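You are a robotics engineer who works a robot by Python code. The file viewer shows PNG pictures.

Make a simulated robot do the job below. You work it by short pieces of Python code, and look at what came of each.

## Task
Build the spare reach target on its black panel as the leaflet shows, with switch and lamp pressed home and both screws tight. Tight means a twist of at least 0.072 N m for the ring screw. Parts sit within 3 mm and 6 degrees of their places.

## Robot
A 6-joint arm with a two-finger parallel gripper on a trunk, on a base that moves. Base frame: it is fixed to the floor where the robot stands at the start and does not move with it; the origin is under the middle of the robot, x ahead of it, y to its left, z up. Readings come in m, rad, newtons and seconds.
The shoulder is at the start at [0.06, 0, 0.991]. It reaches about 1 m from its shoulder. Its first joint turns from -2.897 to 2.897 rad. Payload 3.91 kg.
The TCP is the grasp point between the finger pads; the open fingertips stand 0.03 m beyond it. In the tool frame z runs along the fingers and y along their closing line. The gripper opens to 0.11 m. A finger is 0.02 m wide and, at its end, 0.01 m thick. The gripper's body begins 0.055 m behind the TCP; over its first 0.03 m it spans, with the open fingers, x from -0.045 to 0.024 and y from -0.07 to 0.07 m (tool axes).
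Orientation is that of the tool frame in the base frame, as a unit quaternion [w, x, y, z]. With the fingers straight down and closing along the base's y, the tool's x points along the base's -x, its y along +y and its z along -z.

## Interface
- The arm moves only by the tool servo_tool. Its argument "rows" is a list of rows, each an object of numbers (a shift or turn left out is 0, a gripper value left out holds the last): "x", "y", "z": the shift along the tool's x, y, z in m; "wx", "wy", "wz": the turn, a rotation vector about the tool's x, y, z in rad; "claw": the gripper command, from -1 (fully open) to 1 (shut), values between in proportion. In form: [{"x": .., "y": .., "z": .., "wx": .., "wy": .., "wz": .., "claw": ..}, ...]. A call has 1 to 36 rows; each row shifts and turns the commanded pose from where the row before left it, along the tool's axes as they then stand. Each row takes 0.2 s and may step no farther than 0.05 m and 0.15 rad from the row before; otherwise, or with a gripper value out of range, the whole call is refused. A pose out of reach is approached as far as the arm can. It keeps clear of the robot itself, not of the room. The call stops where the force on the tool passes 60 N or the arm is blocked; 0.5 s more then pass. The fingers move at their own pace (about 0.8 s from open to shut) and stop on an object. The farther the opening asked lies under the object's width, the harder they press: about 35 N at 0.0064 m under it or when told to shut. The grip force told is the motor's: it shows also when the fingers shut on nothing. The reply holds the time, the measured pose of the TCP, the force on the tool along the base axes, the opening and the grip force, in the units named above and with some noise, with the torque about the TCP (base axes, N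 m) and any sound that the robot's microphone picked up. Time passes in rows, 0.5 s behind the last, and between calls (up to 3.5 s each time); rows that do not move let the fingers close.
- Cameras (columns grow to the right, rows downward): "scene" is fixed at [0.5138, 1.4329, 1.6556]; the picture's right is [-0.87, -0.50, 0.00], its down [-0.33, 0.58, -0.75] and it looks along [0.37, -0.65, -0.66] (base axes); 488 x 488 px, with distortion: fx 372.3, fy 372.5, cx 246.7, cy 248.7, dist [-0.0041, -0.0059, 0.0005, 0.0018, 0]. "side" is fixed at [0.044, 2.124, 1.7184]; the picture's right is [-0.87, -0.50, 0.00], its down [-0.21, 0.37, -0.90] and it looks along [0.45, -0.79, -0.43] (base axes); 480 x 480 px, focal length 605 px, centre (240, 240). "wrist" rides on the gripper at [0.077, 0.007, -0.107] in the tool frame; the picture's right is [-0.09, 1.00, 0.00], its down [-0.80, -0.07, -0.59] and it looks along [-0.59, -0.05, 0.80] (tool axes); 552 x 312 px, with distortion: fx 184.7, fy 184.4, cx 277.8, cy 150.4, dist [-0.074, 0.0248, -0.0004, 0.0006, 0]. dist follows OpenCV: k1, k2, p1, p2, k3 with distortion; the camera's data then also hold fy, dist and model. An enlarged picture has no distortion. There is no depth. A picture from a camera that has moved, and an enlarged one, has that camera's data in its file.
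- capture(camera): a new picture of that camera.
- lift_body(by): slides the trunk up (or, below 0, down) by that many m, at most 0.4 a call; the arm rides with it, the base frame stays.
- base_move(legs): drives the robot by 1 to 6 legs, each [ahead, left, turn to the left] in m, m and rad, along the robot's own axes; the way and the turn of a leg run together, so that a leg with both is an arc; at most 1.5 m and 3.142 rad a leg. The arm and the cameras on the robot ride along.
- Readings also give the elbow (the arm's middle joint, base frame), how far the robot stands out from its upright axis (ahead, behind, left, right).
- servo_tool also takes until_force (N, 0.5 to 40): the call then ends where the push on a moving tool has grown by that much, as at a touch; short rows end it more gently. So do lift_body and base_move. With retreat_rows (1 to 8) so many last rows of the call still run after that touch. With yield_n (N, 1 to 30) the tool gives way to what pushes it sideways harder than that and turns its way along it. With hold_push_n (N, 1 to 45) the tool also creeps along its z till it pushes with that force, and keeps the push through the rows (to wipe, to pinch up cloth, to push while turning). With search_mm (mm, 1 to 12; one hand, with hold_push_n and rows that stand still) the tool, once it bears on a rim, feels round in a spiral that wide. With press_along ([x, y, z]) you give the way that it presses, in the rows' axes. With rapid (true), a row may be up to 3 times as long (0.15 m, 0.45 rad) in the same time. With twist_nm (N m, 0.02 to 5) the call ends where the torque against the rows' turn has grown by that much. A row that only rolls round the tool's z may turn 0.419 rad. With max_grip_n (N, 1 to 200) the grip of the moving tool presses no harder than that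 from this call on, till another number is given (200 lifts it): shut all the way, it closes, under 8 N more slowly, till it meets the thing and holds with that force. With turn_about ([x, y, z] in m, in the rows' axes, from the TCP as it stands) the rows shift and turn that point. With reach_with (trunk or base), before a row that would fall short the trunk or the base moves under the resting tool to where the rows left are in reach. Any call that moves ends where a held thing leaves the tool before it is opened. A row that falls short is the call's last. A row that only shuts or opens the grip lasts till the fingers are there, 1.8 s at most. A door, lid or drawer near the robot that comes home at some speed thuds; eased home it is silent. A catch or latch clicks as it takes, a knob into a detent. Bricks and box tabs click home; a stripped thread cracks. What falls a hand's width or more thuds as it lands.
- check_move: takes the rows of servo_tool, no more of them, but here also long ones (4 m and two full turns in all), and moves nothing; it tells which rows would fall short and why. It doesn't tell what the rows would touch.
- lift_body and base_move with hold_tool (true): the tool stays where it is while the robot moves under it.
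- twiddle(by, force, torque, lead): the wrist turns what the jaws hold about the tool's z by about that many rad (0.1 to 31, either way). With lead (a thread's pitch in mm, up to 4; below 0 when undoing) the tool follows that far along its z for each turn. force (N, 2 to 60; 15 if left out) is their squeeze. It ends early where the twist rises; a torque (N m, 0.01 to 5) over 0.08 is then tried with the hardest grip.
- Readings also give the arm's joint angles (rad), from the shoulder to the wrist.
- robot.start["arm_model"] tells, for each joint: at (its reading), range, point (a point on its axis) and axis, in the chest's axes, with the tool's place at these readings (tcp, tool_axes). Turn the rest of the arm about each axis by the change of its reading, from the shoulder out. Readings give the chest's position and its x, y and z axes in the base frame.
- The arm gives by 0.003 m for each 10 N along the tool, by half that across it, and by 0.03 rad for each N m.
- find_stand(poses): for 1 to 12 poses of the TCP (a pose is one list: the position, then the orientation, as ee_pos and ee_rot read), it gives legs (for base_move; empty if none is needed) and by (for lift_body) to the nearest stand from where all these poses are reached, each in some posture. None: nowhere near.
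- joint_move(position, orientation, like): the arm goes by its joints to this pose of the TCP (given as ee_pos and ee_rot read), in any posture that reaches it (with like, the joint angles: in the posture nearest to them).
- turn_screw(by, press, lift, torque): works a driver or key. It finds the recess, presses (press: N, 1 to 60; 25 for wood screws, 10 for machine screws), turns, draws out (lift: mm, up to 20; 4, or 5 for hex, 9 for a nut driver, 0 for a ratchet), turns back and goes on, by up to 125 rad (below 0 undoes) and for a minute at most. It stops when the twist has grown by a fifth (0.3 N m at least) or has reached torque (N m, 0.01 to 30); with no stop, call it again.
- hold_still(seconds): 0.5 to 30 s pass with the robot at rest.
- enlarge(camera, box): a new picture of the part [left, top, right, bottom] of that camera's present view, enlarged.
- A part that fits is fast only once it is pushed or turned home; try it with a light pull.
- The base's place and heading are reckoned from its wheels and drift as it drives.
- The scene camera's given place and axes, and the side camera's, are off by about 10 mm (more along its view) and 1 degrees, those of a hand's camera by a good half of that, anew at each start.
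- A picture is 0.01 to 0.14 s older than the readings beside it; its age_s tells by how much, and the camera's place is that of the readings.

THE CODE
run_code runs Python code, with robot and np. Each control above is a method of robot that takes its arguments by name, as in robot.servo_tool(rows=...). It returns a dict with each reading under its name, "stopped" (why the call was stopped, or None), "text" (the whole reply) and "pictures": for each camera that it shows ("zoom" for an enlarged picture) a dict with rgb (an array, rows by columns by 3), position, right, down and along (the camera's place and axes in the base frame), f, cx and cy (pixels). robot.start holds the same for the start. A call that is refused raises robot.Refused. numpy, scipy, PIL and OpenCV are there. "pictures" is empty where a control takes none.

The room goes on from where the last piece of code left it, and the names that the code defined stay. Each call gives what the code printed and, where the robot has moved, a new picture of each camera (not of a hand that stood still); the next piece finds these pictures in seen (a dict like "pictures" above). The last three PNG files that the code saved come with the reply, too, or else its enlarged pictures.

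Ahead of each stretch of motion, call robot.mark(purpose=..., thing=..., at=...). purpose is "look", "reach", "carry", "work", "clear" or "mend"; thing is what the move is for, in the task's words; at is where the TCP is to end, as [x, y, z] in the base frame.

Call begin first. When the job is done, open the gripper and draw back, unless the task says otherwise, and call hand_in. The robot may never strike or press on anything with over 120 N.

Request:
begin()

```text
The code runs in /workdir/runs/start0.
t: 0.0
ee_pos: [0.4959, -0.1063, 1.0701]
ee_rot: [0.0, 0.0, 1.0, 0.0]
ft_force: [0.1, -0.3, 0.1]
ft_torque: [0.01, 0.0, 0.01]
opening: 0.1099
grasp_force: 0.1
joint angles: [0.096, 0.363, 0.0, 1.454, 0.0, 1.325, -0.096]
elbow: [0.1677, -0.0105, 1.4102]
trunk travel left (down, up): [-0.406, 0.134]
robot x, y, heading: [0.0032, -0.0, -0.007]
stands out: [0.542, 0.28, 0.28, 0.28]
chest position: [0.0003, -0.0004, 0.9915]
chest axes: [[1.0, 0.0, -0.0008], [0.0, 1.0, 0.0002], [0.0008, -0.0002, 1.0]]
at 0 s; pictures: scene, wrist, side
```

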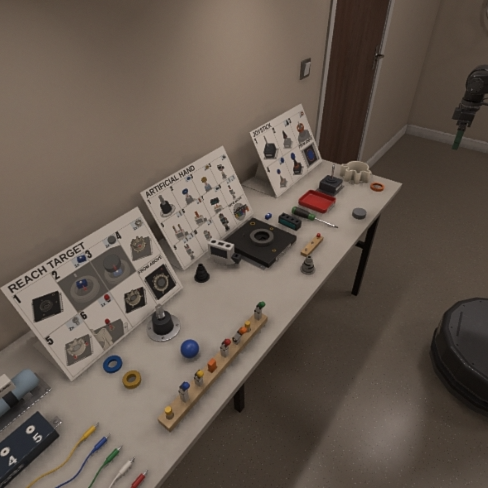

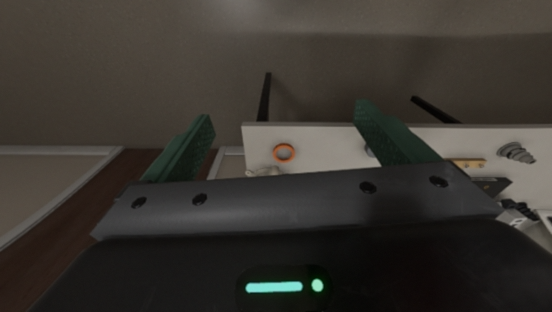

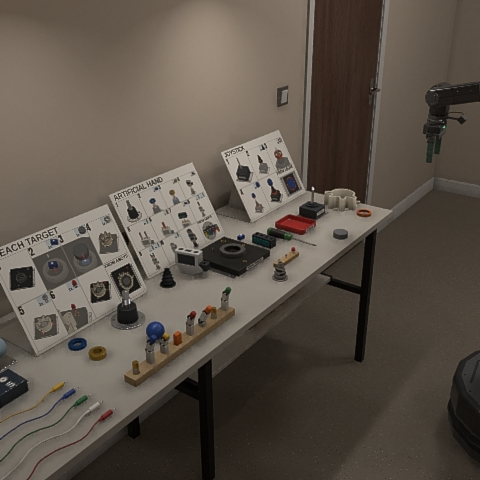

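```python
from PIL import Image
import cv2
def save(p,name,scale=1):
    im=Image.fromarray(np.asarray(p['rgb'] if isinstance(p,dict) else p).astype('uint8'))
    if scale!=1: im=im.resize((int(im.width*scale),int(im.height*scale)),Image.LANCZOS)
    im.save(name)
r=robot.enlarge(camera='scene',box=[0,195,190,385]); print(r['text']); z=r['pictures']['zoom']; print({k:(v if k!='rgb' else v.shape) for k,v in z.items()})
save(z,'a.png',2)
r=robot.enlarge(camera='side',box=[0,195,160,355]); save(r['pictures']['zoom'],'b.png',2)
r=robot.enlarge(camera='scene',box=[190,130,410,350]); save(r['pictures']['zoom'],'c.png',2)
print(robot.start.keys()); print(robot.start['arm_model'])
```

```text
2.54 times; it has an f, cx and cy of its own
{'position': array([0.5138, 1.4329, 1.6556]), 'right': array([-0.8683, -0.4961,  0.    ]), 'down': array([-0.3295,  0.5767, -0.7476]), 'along': array([ 0.3709, -0.6491, -0.6642]), 'f': 946.2, 'cx': 632.1, 'cy': 138.5, 'age_s': 0.097, 'rgb': (488, 488, 3)}
dict_keys(['stopped', 'text', 't', 'ee_pos', 'ee_rot', 'ft_force', 'ft_torque', 'opening', 'grasp_force', 'joint angles', 'elbow', 'trunk travel left (down, up)', 'robot x, y, heading', 'stands out', 'chest position', 'chest axes', 'pictures', 'arm_model'])
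{'at': [0.09617, 0.36373, 0.0, 1.45386, 0.0, 1.32401, -0.09599], 'range': [[-2.86234, 2.86234], [-1.46608, 2.05949], [0.0, 0.0], [0.03491, 2.6529], [-2.86234, 2.86234], [-2.00713, 2.00713], [-3.00197, 3.00197]], 'point': [[0.0594, 0.0002, -0.1798], [0.0592, 0.0002, 0.0002], [0.1048, -0.0042, 0.1208], [0.1647, -0.0099, 0.4199], [0.2638, -0.0195, 0.3433], [0.4938, -0.107, 0.2837], [0.4939, -0.1071, 0.2137]], 'axis': [[0.0008, -0.0002, -1.0], [0.0959, 0.9954, -0.0001], [0.0, 0.0, 0.0], [0.0959, 0.9954, -0.0001], [0.9654, -0.0931, -0.2436], [0.0959, 0.9954, -0.0002], [0.0008, -0.0003, -1.0]], 'slides': [False, False, False, False, False, False, False], 'tcp': [0.494, -0.1071, 0.0787], 'tool_axes': [[-1.0, 0.0, -0.0008], [0.0, 1.0, -0.0003], [0.0008, -0.0003, -1.0]]}
at 0 s; pictures: a.png, b.png, c.png
```

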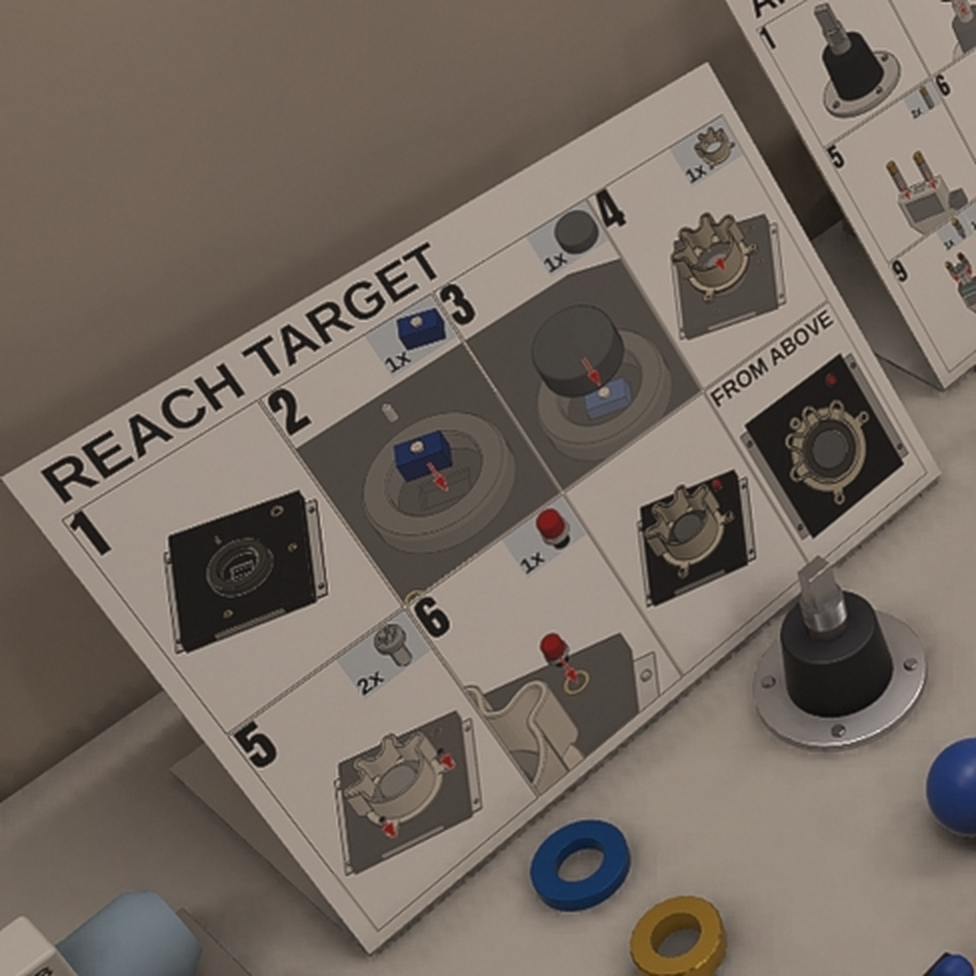

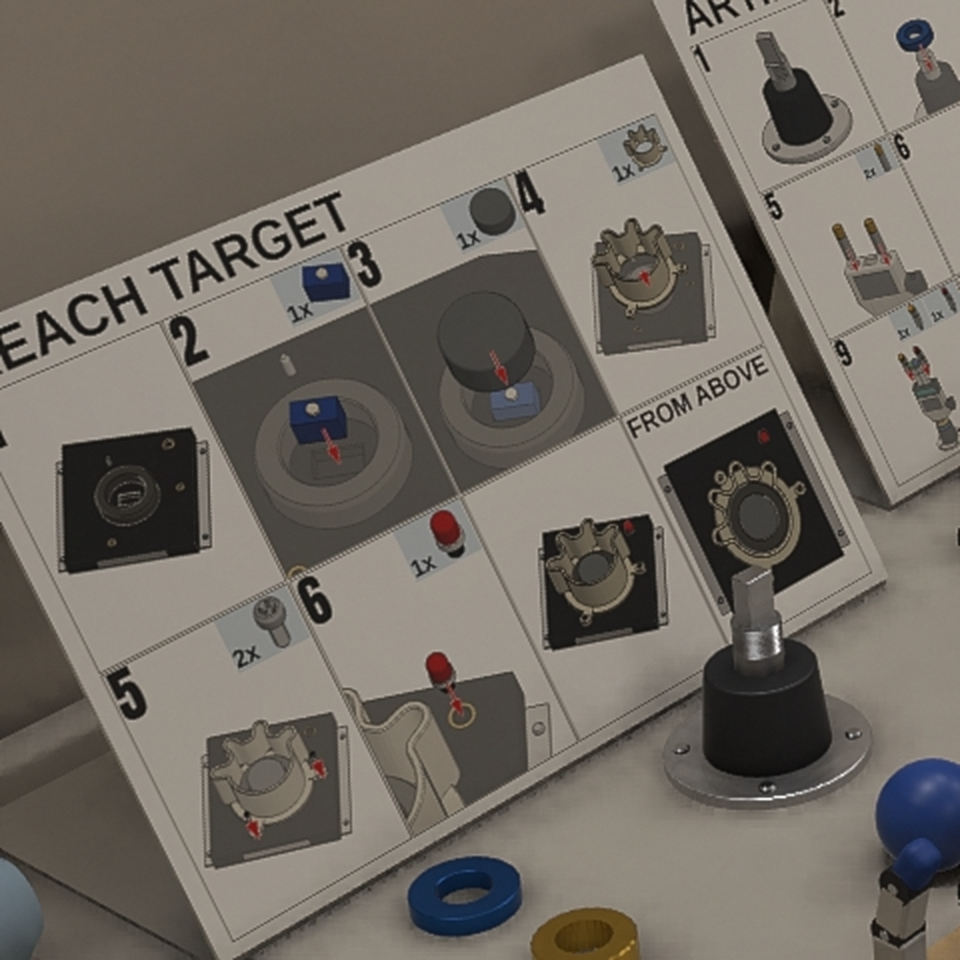

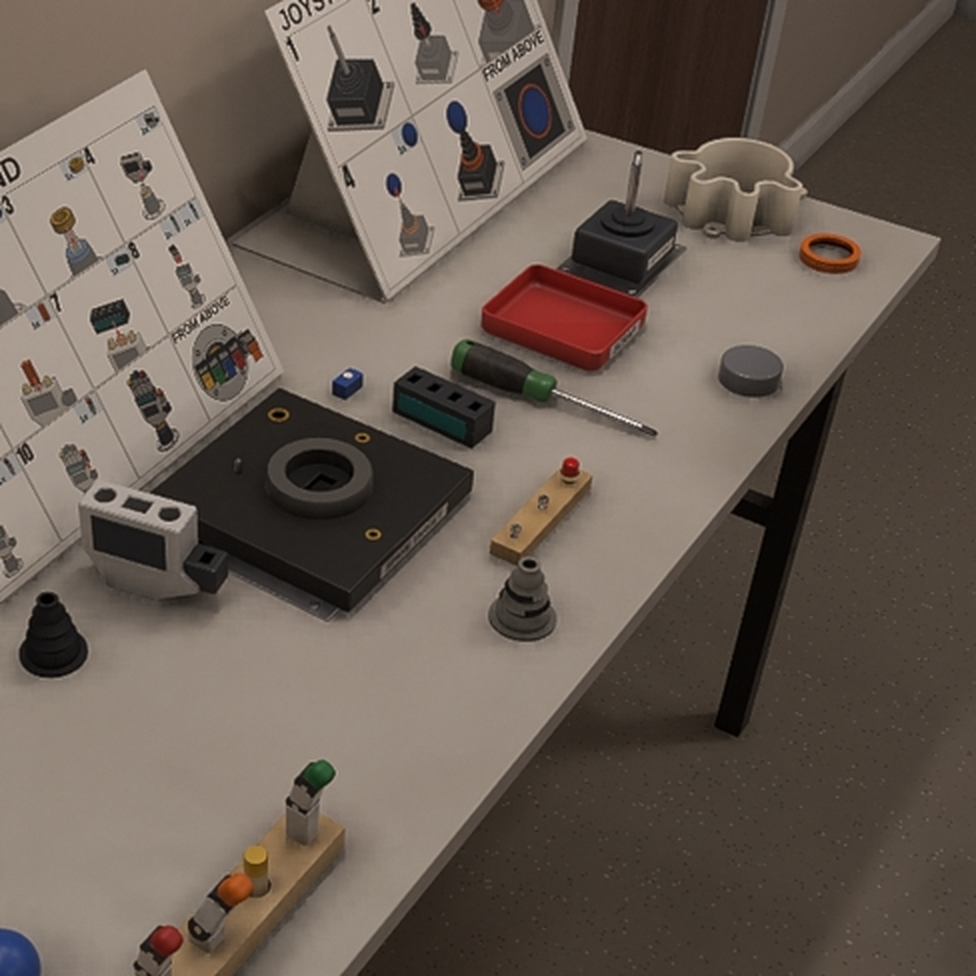

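```python
def zoom(cam,box,name=None,scale=2):
    r=robot.enlarge(camera=cam,box=[int(round(b)) for b in box]); z=r['pictures']['zoom']
    if name: save(z,name,scale)
    return z
zoom('scene',[115,245,190,320],'a.png')
zoom('scene',[50,240,130,320],'b.png')
zoom('scene',[55,295,135,375],'c.png')
```

```text
at 0 s; pictures: a.png, b.png, c.png
```

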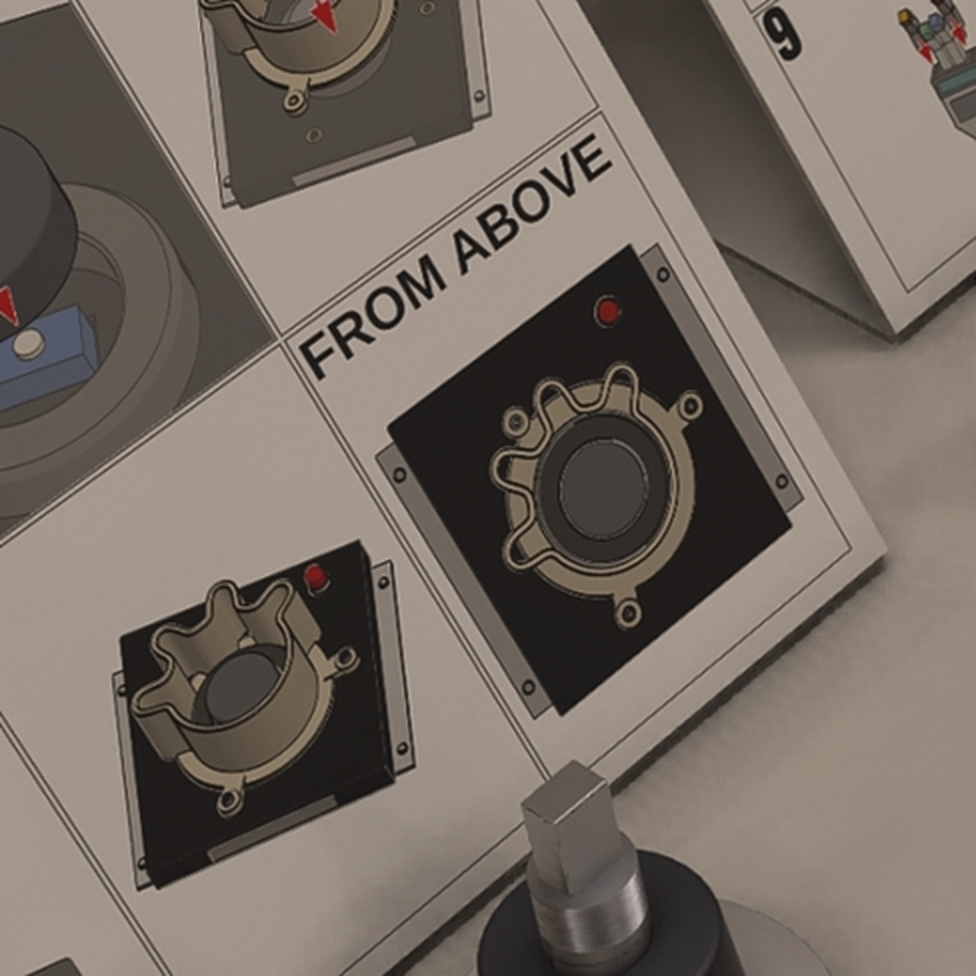

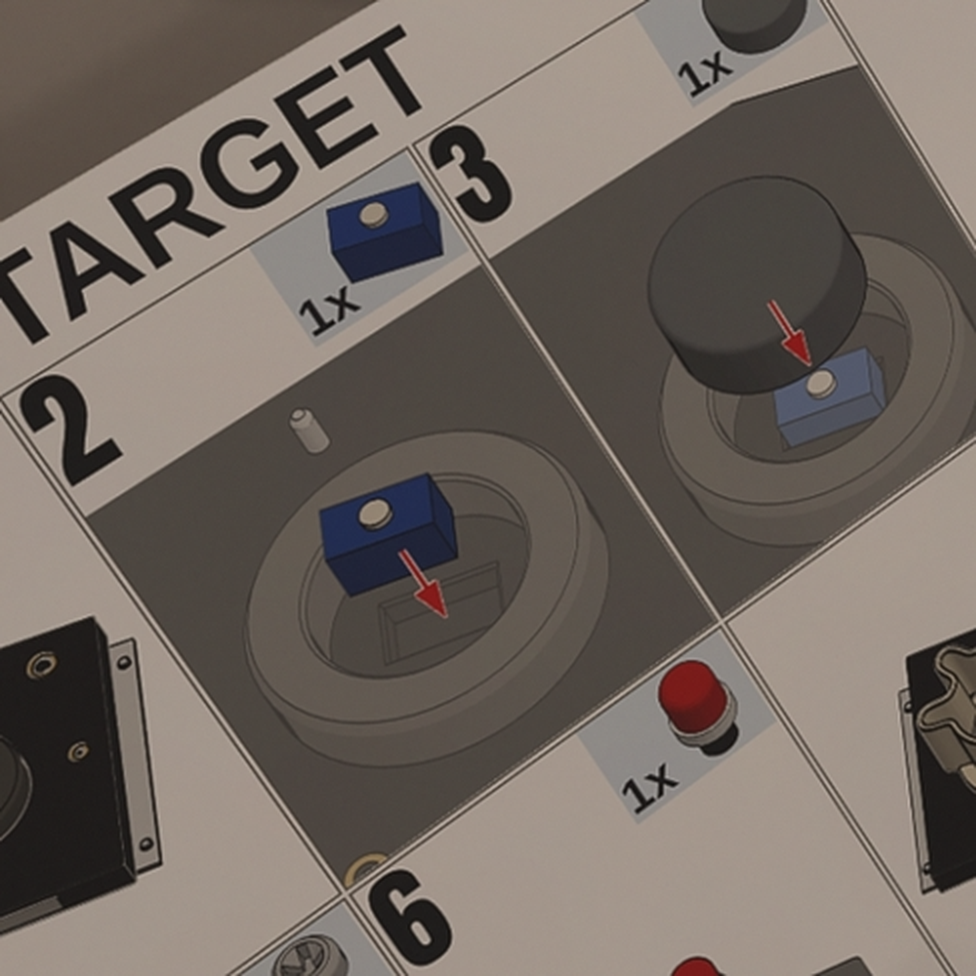

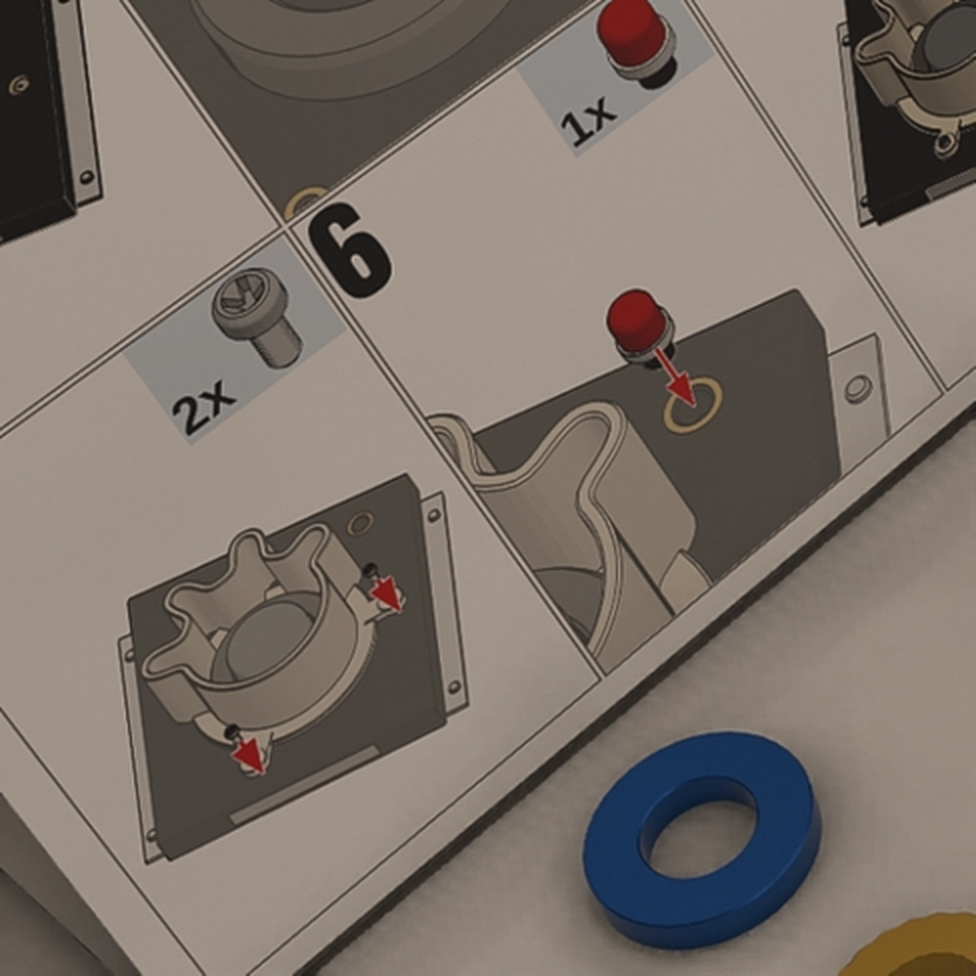

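```python
zoom('scene',[225,200,305,280],'a.png')
zoom('scene',[285,195,355,265],'b.png')
zoom('scene',[320,145,390,215],'c.png')
```

```text
at 0 s; pictures: a.png, b.png, c.png
```

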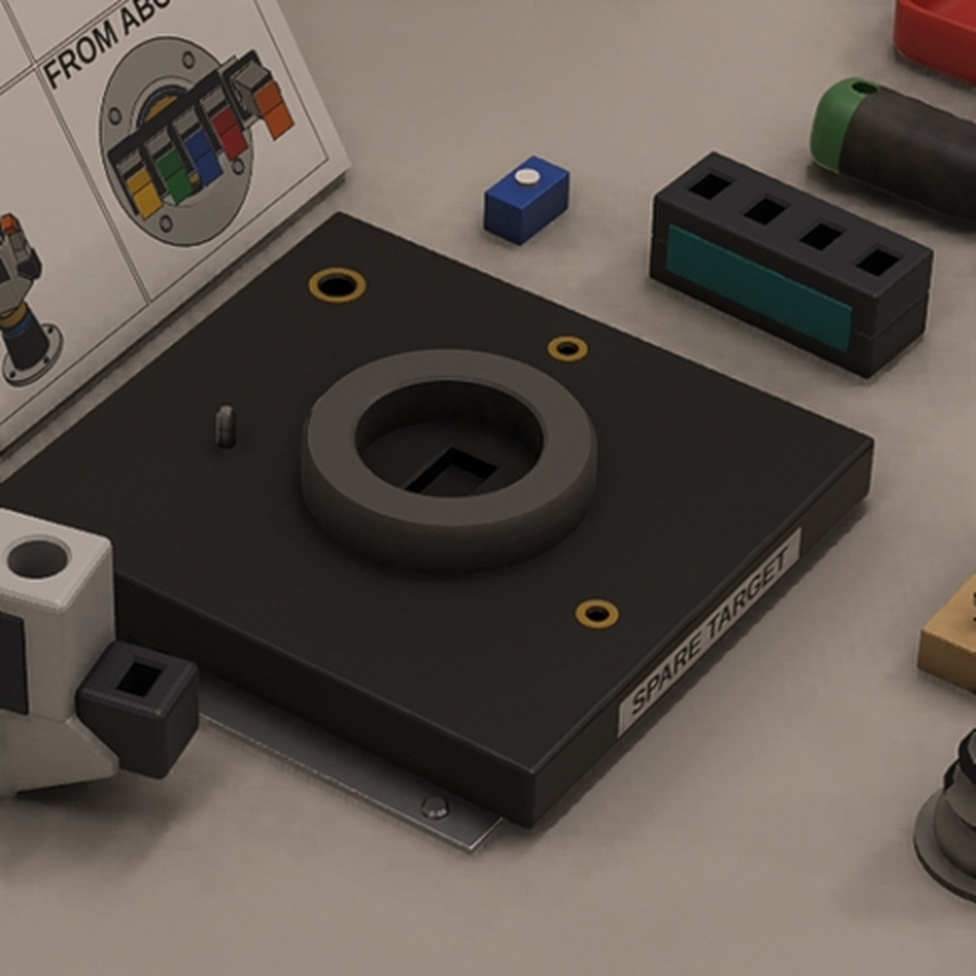

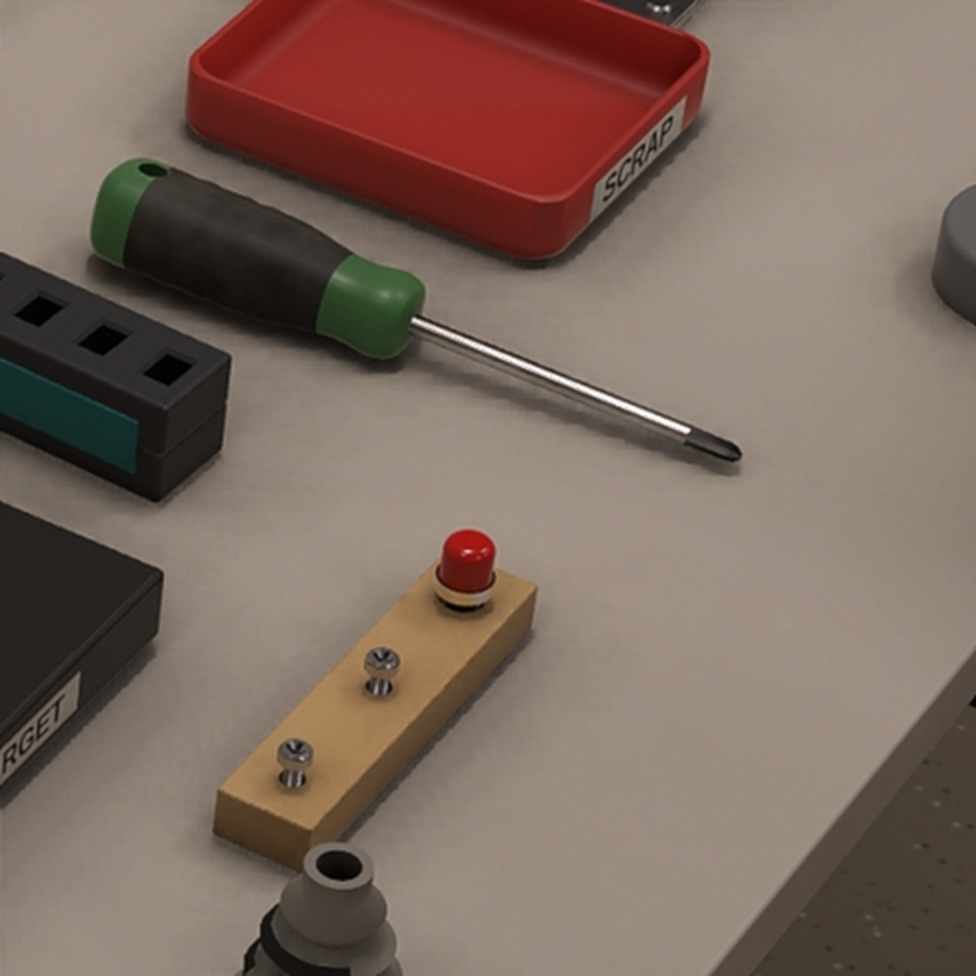

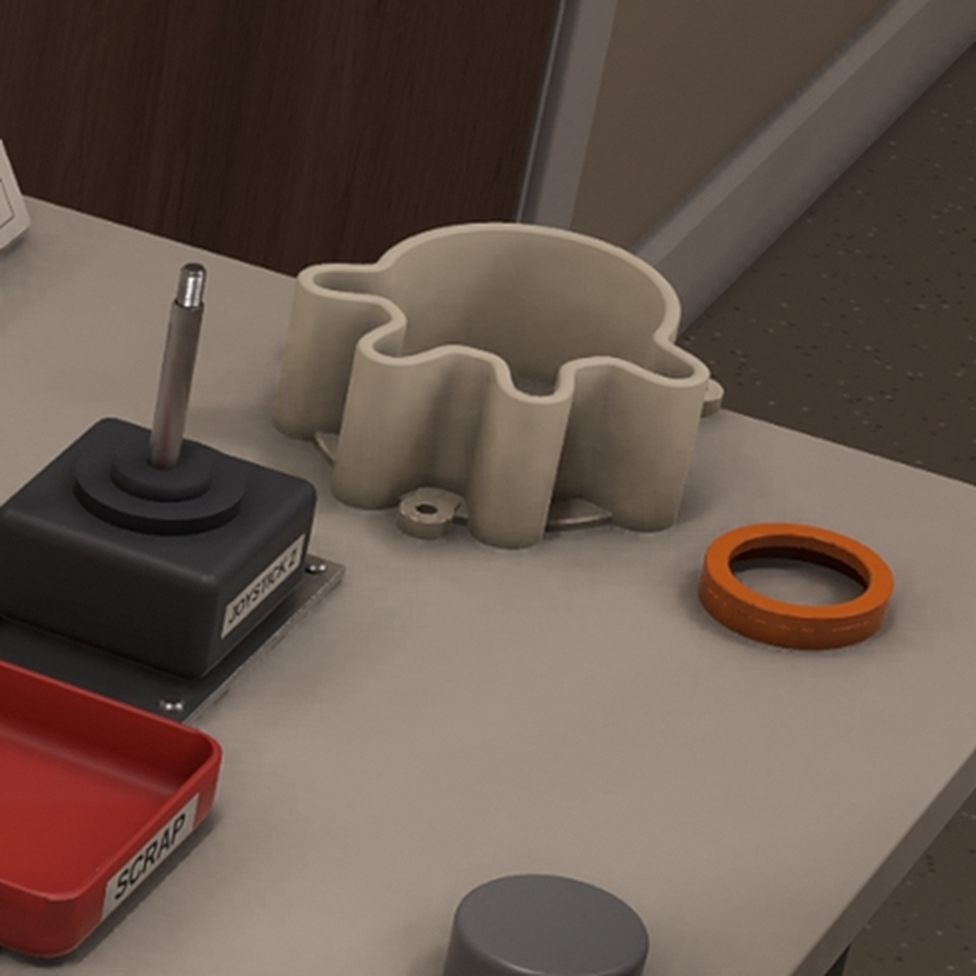

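```python
Z={}
Z['sc_panel']=zoom('scene',[225,200,305,280]); Z['sc_drv']=zoom('scene',[285,195,355,265]); Z['sc_ring']=zoom('scene',[320,145,390,215])
Z['sd_panel']=zoom('side',[195,215,275,295],'a.png')
Z['sd_drv']=zoom('side',[255,205,335,285],'b.png')
Z['sd_ring']=zoom('side',[305,170,385,250],'c.png')
```

```text
at 0 s; pictures: a.png, b.png, c.png
```

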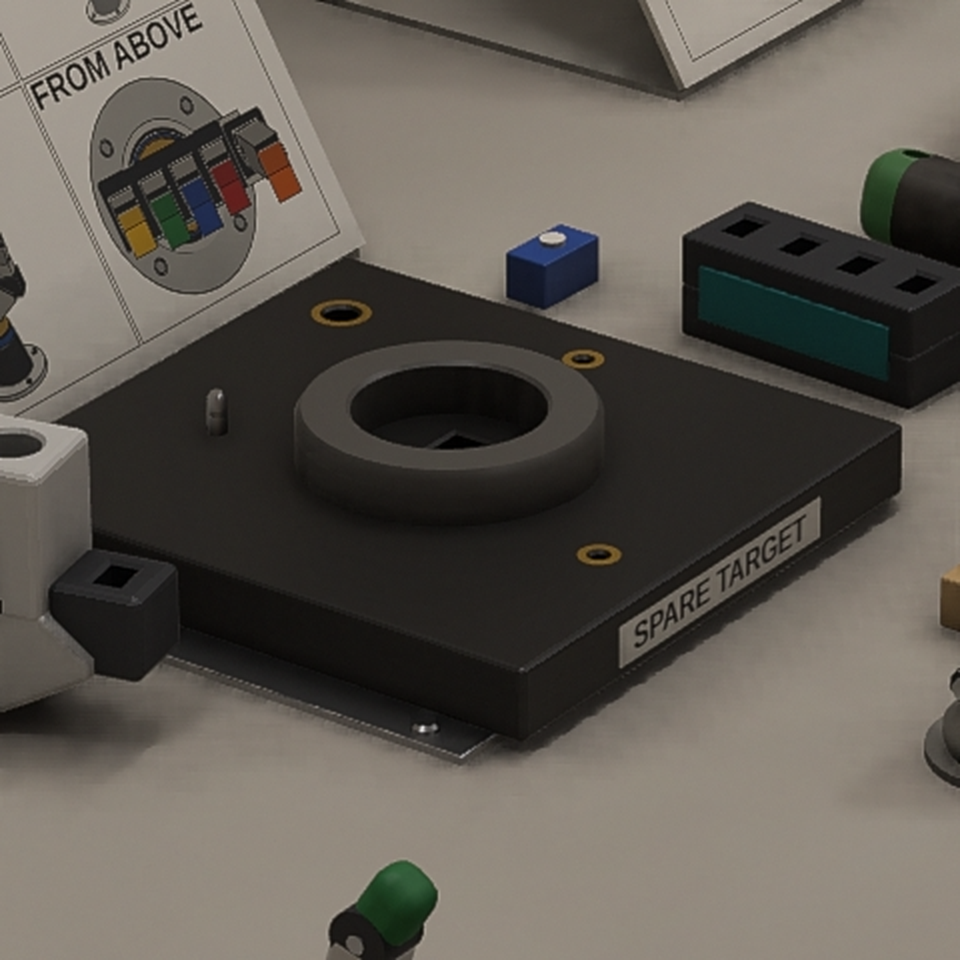

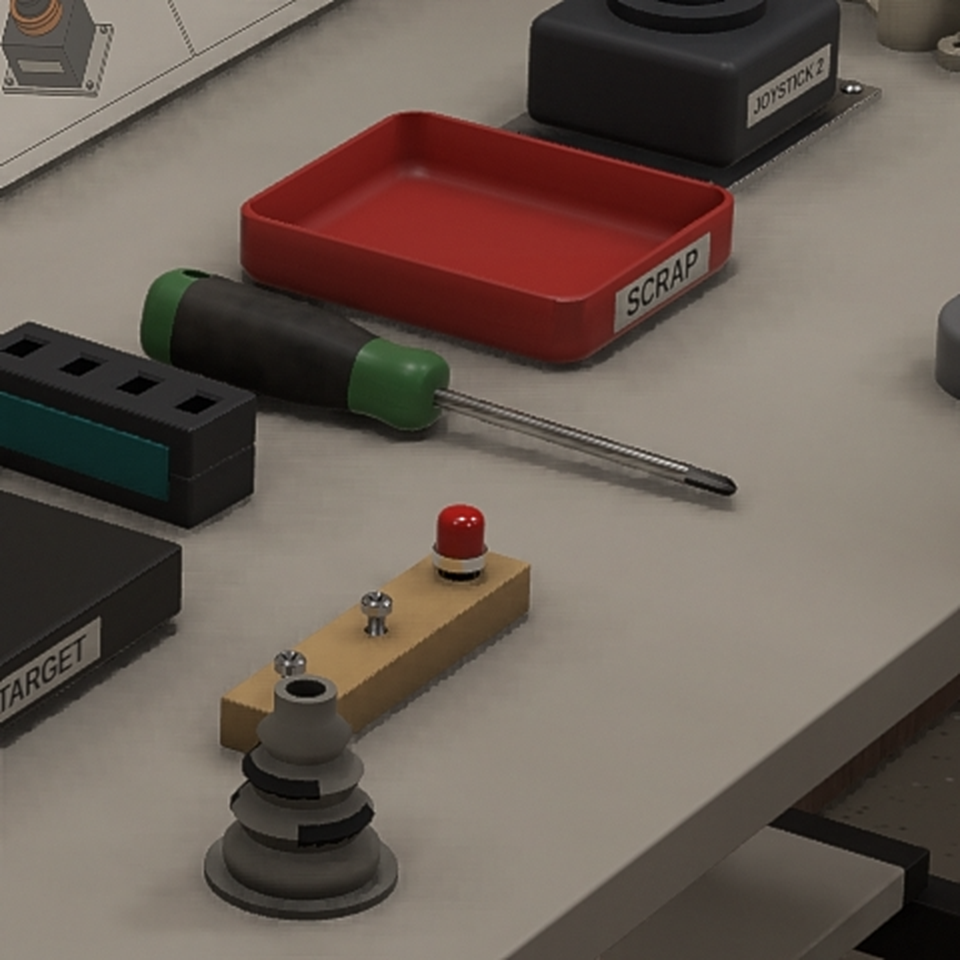

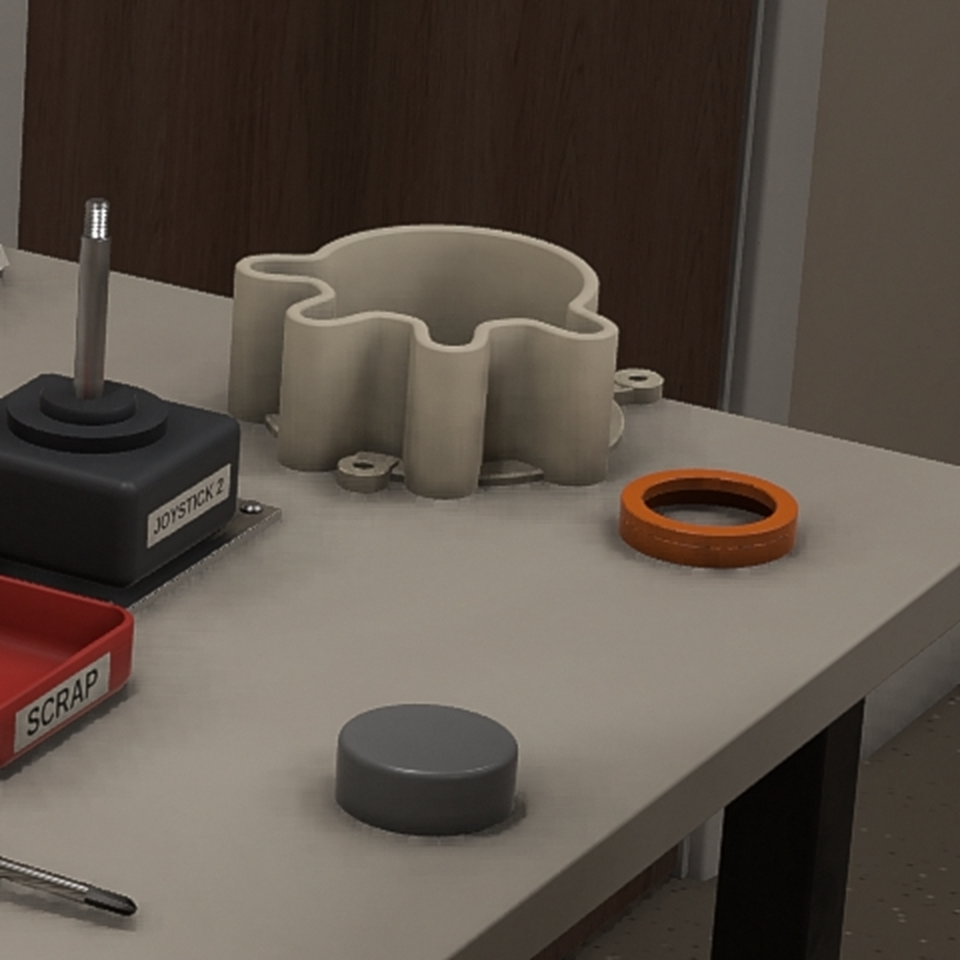

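```python
Z['w0_a']=zoom('wrist',[230,110,350,190],'a.png')
Z['w0_b']=zoom('wrist',[430,125,552,215],'b.png')
w=robot.capture(camera='wrist')['pictures']['wrist']; print({k:(v if k!='rgb' else v.shape) for k,v in w.items()})
print({k:(v if k!='rgb' else v.shape) for k,v in Z['w0_a'].items()})
print({k:(v if k!='rgb' else v.shape) for k,v in Z['w0_b'].items()})
Z['w0']=w
save(w,'c.png',2)
```

```text
{'position': array([ 0.4184, -0.1012,  1.1759]), 'right': array([ 8.670e-02,  9.962e-01, -2.000e-04]), 'down': array([ 0.8004, -0.0696,  0.5954]), 'along': array([ 0.5931, -0.0519, -0.8034]), 'f': 184.7, 'cx': 277.8, 'cy': 150.4, 'fy': 184.4, 'dist': array([-0.074 ,  0.0248, -0.0004,  0.0006,  0.    ]), 'model': 'radial', 'age_s': 0.019, 'rgb': (312, 552, 3)}
{'position': array([ 0.4184, -0.1012,  1.1759]), 'right': array([ 8.670e-02,  9.962e-01, -2.000e-04]), 'down': array([ 0.8004, -0.0696,  0.5954]), 'along': array([ 0.5931, -0.0519, -0.8034]), 'f': 714.7, 'cx': 227.6, 'cy': 158.7, 'age_s': 0.019, 'rgb': (315, 552, 3)}
{'position': array([ 0.4184, -0.1012,  1.1759]), 'right': array([ 8.670e-02,  9.962e-01, -2.000e-04]), 'down': array([ 0.8004, -0.0696,  0.5954]), 'along': array([ 0.5931, -0.0519, -0.8034]), 'f': 609.3, 'cx': -445.2, 'cy': 88.3, 'age_s': 0.019, 'rgb': (315, 552, 3)}
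at 0 s; pictures: a.png, b.png, c.png
```

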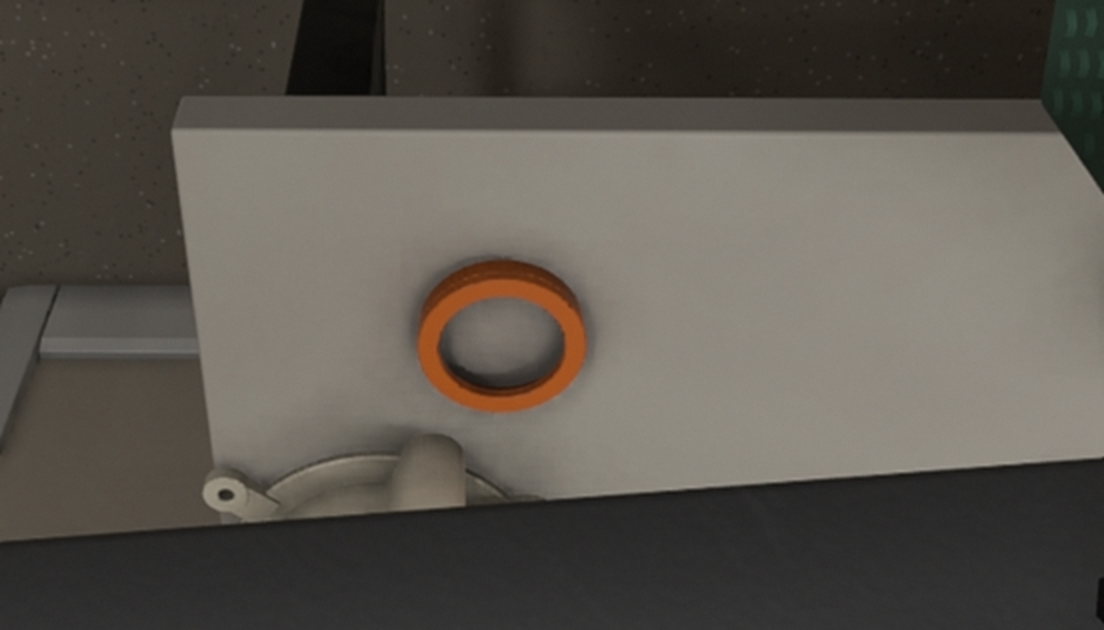

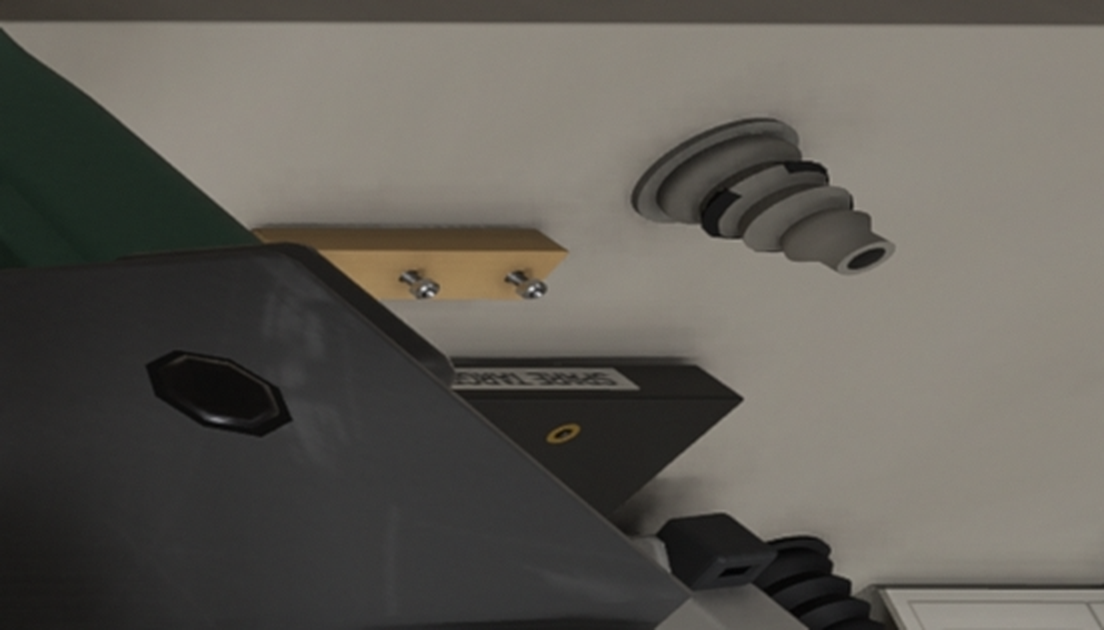

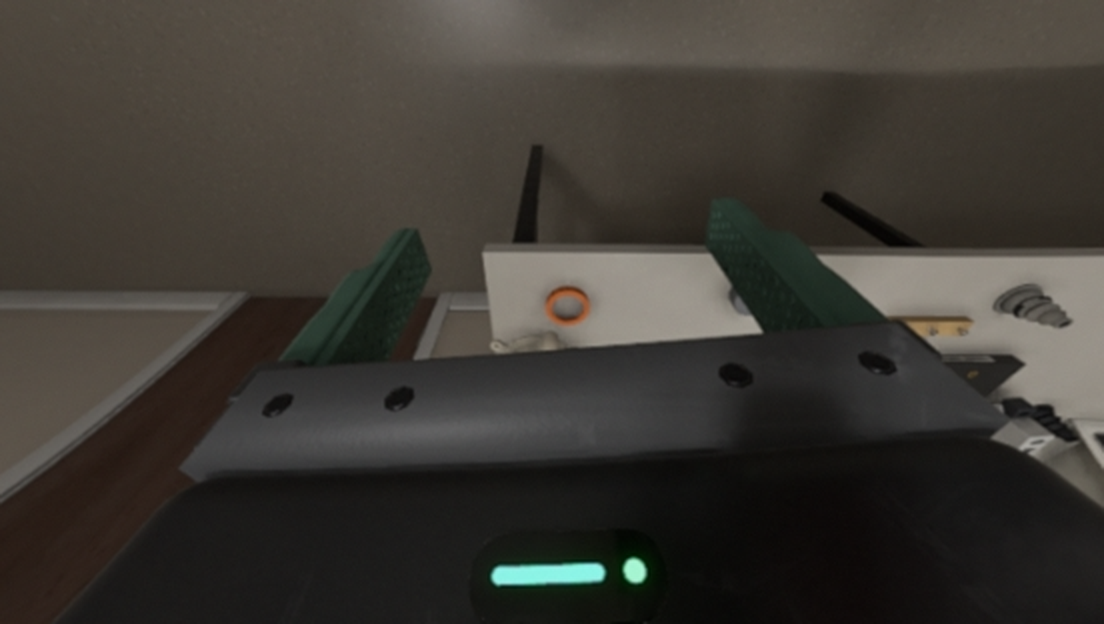

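```python
from scipy.spatial.transform import Rotation as Rot
from scipy.optimize import least_squares
np.set_printoptions(precision=4,suppress=True,linewidth=160)
def camR(p):
    M=np.array([p['right'],p['down'],p['along']]).T
    U,_,Vt=np.linalg.svd(M); return U@Vt
obs={
'lamphole':[('sc_panel',337,285),('sd_panel',341,313)],
'insA':[('sc_panel',567,348),('sd_panel',583,359)],
'insB':[('sc_panel',597,613),('sd_panel',599,554),('w0_b',563,433)],
'pintop':[('sc_panel',226,407),('sd_panel',216,391)],
'pFL':[('sc_panel',533,772),('sd_panel',523,670),('w0_b',743,399)],
'pFR':[('sc_panel',873,438),('sd_panel',902,425)],
'swbtn':[('sc_panel',526,176),('sd_panel',552,238)],
'boss':[('sc_panel',450,436),('sd_panel',449,405)],
'scr1':[('sc_drv',382,658),('sd_drv',376,599),('w0_b',427,289)],
'scr2':[('sc_drv',295,749),('sd_drv',290,657),('w0_b',534,289)],
'lamptop':[('sc_drv',469,540),('sd_drv',461,511)],
'tip':[('sc_drv',741,456),('sd_drv',737,490)],
'orange':[('sc_ring',799,571),('sd_ring',710,501),('w0_a',502,345)],
'earP':[('sc_ring',426,509),('sd_ring',363,464)],
'ear2':[('sd_ring',638,378),('w0_a',226,494)],
'joytop':[('sc_ring',194,268),('sd_ring',97,202)],
'bellows':[('sc_drv',339,864),('sd_drv',305,688),('w0_b',866,257)],
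'hhole':[('sc_drv',153,169),('sd_drv',196,274)],
'shaft0':[('sc_drv',413,321),('sd_drv',437,398)],
}
names=list(obs)
def cid(k): return {'sc':0,'sd':1,'w0':2}[k[:2]]
def proj(p,X,d=None):
    R=camR(p); c=np.array(p['position'])
    if d is not None:
        R=Rot.from_rotvec(d[3:]).as_matrix()@R; c=c+d[:3]
    q=(np.asarray(X)-c)@R
    return np.stack([p['f']*q[...,0]/q[...,2]+p['cx'],p['f']*q[...,1]/q[...,2]+p['cy']],-1)
def res(x):
    D=x[:18].reshape(3,6); P=x[18:].reshape(-1,3); r=[]
    for n,X in zip(names,P):
        for k,u,v in obs[n]:
            r+=list((proj(Z[k],X,D[cid(k)])-np.array([u,v])/2)/0.7)
    for i,s in enumerate([1,1,.55]):
        r+=list(D[i,:3]/(0.008*s))+list(D[i,3:]/(0.012*s))
    zs=[P[names.index(n)][2] for n in ['lamphole','insA','insB','pFL','pFR']]
    r+=list((np.array(zs)-np.mean(zs))/0.0004)
    r.append((P[names.index('earP')][2]-P[names.index('ear2')][2])/0.0004)
    return np.array(r)
x0=np.r_[np.zeros(18),np.tile([0.85,0.3,0.75],len(names))]
s=least_squares(res,x0); print(s.cost); D0=s.x[:18].reshape(3,6); print(D0)
P0=dict(zip(names,s.x[18:].reshape(-1,3)))
for n in names: print(n,P0[n])
```

```text
11.159415938847888
[[-0.0083  0.0129  0.0068 -0.0159  0.001   0.007 ]
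 [ 0.0001 -0.0101 -0.0004 -0.0049  0.0037 -0.0031]
 [ 0.0025 -0.0008 -0.0019  0.0053  0.0042 -0.0131]]
lamphole [1.0608 0.4285 0.7908]
insA [0.9827 0.42   0.7908]
insB [0.917  0.5284 0.791 ]
pintop [1.0521 0.5131 0.8024]
pFL [0.902  0.5977 0.7905]
pFR [0.8813 0.4119 0.7907]
swbtn [1.0412 0.335  0.783 ]
boss [0.984  0.4962 0.8075]
scr1 [0.8162 0.417  0.7915]
scr2 [0.8213 0.4623 0.7915]
lamptop [0.8116 0.371  0.8014]
tip [0.7705 0.2593 0.7718]
orange [ 0.7205 -0.114   0.7822]
earP [ 0.8388 -0.0984  0.7769]
ear2 [ 0.7843 -0.2238  0.7769]
joytop [ 0.9044 -0.0043  0.8901]
bellows [0.7838 0.532  0.8229]
hhole [0.9586 0.2496 0.7972]
shaft0 [0.8732 0.2521 0.7756]
at 0 s; pictures: none, as the robot has not moved
```

```python
Z['sd_hand0']=zoom('side',[400,90,480,170],'a.png')
Z['w0_fl']=zoom('wrist',[140,105,232,190]); Z['w0_fr']=zoom('wrist',[340,90,450,175])
save(np.vstack([Z['w0_fl']['rgb'],Z['w0_fr']['rgb']]),'b.png',2)
Z['sc_hand0']=zoom('scene',[408,75,488,155],'c.png')
for i in range(6):
    r=robot.capture(camera='wrist'); w=r['pictures']['wrist']; print(w['position'],w['right'],w['along'])
print(r.keys(), r['text'])
```

```text
[ 0.4184 -0.1012  1.1759] [ 0.0867  0.9962 -0.0002] [ 0.5931 -0.0519 -0.8034]
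[ 0.4184 -0.1012  1.1759] [ 0.0867  0.9962 -0.0002] [ 0.5931 -0.0519 -0.8034]
[ 0.4184 -0.1012  1.1759] [ 0.0867  0.9962 -0.0002] [ 0.5931 -0.0519 -0.8034]
[ 0.4184 -0.1012  1.1759] [ 0.0867  0.9962 -0.0002] [ 0.5931 -0.0519 -0.8034]
[ 0.4184 -0.1012  1.1759] [ 0.0867  0.9962 -0.0002] [ 0.5931 -0.0519 -0.8034]
[ 0.4184 -0.1012  1.1759] [ 0.0867  0.9962 -0.0002] [ 0.5931 -0.0519 -0.8034]
dict_keys(['stopped', 'text', 'taken', 'pictures']) taken
at 0 s; pictures: a.png, b.png, c.png
```

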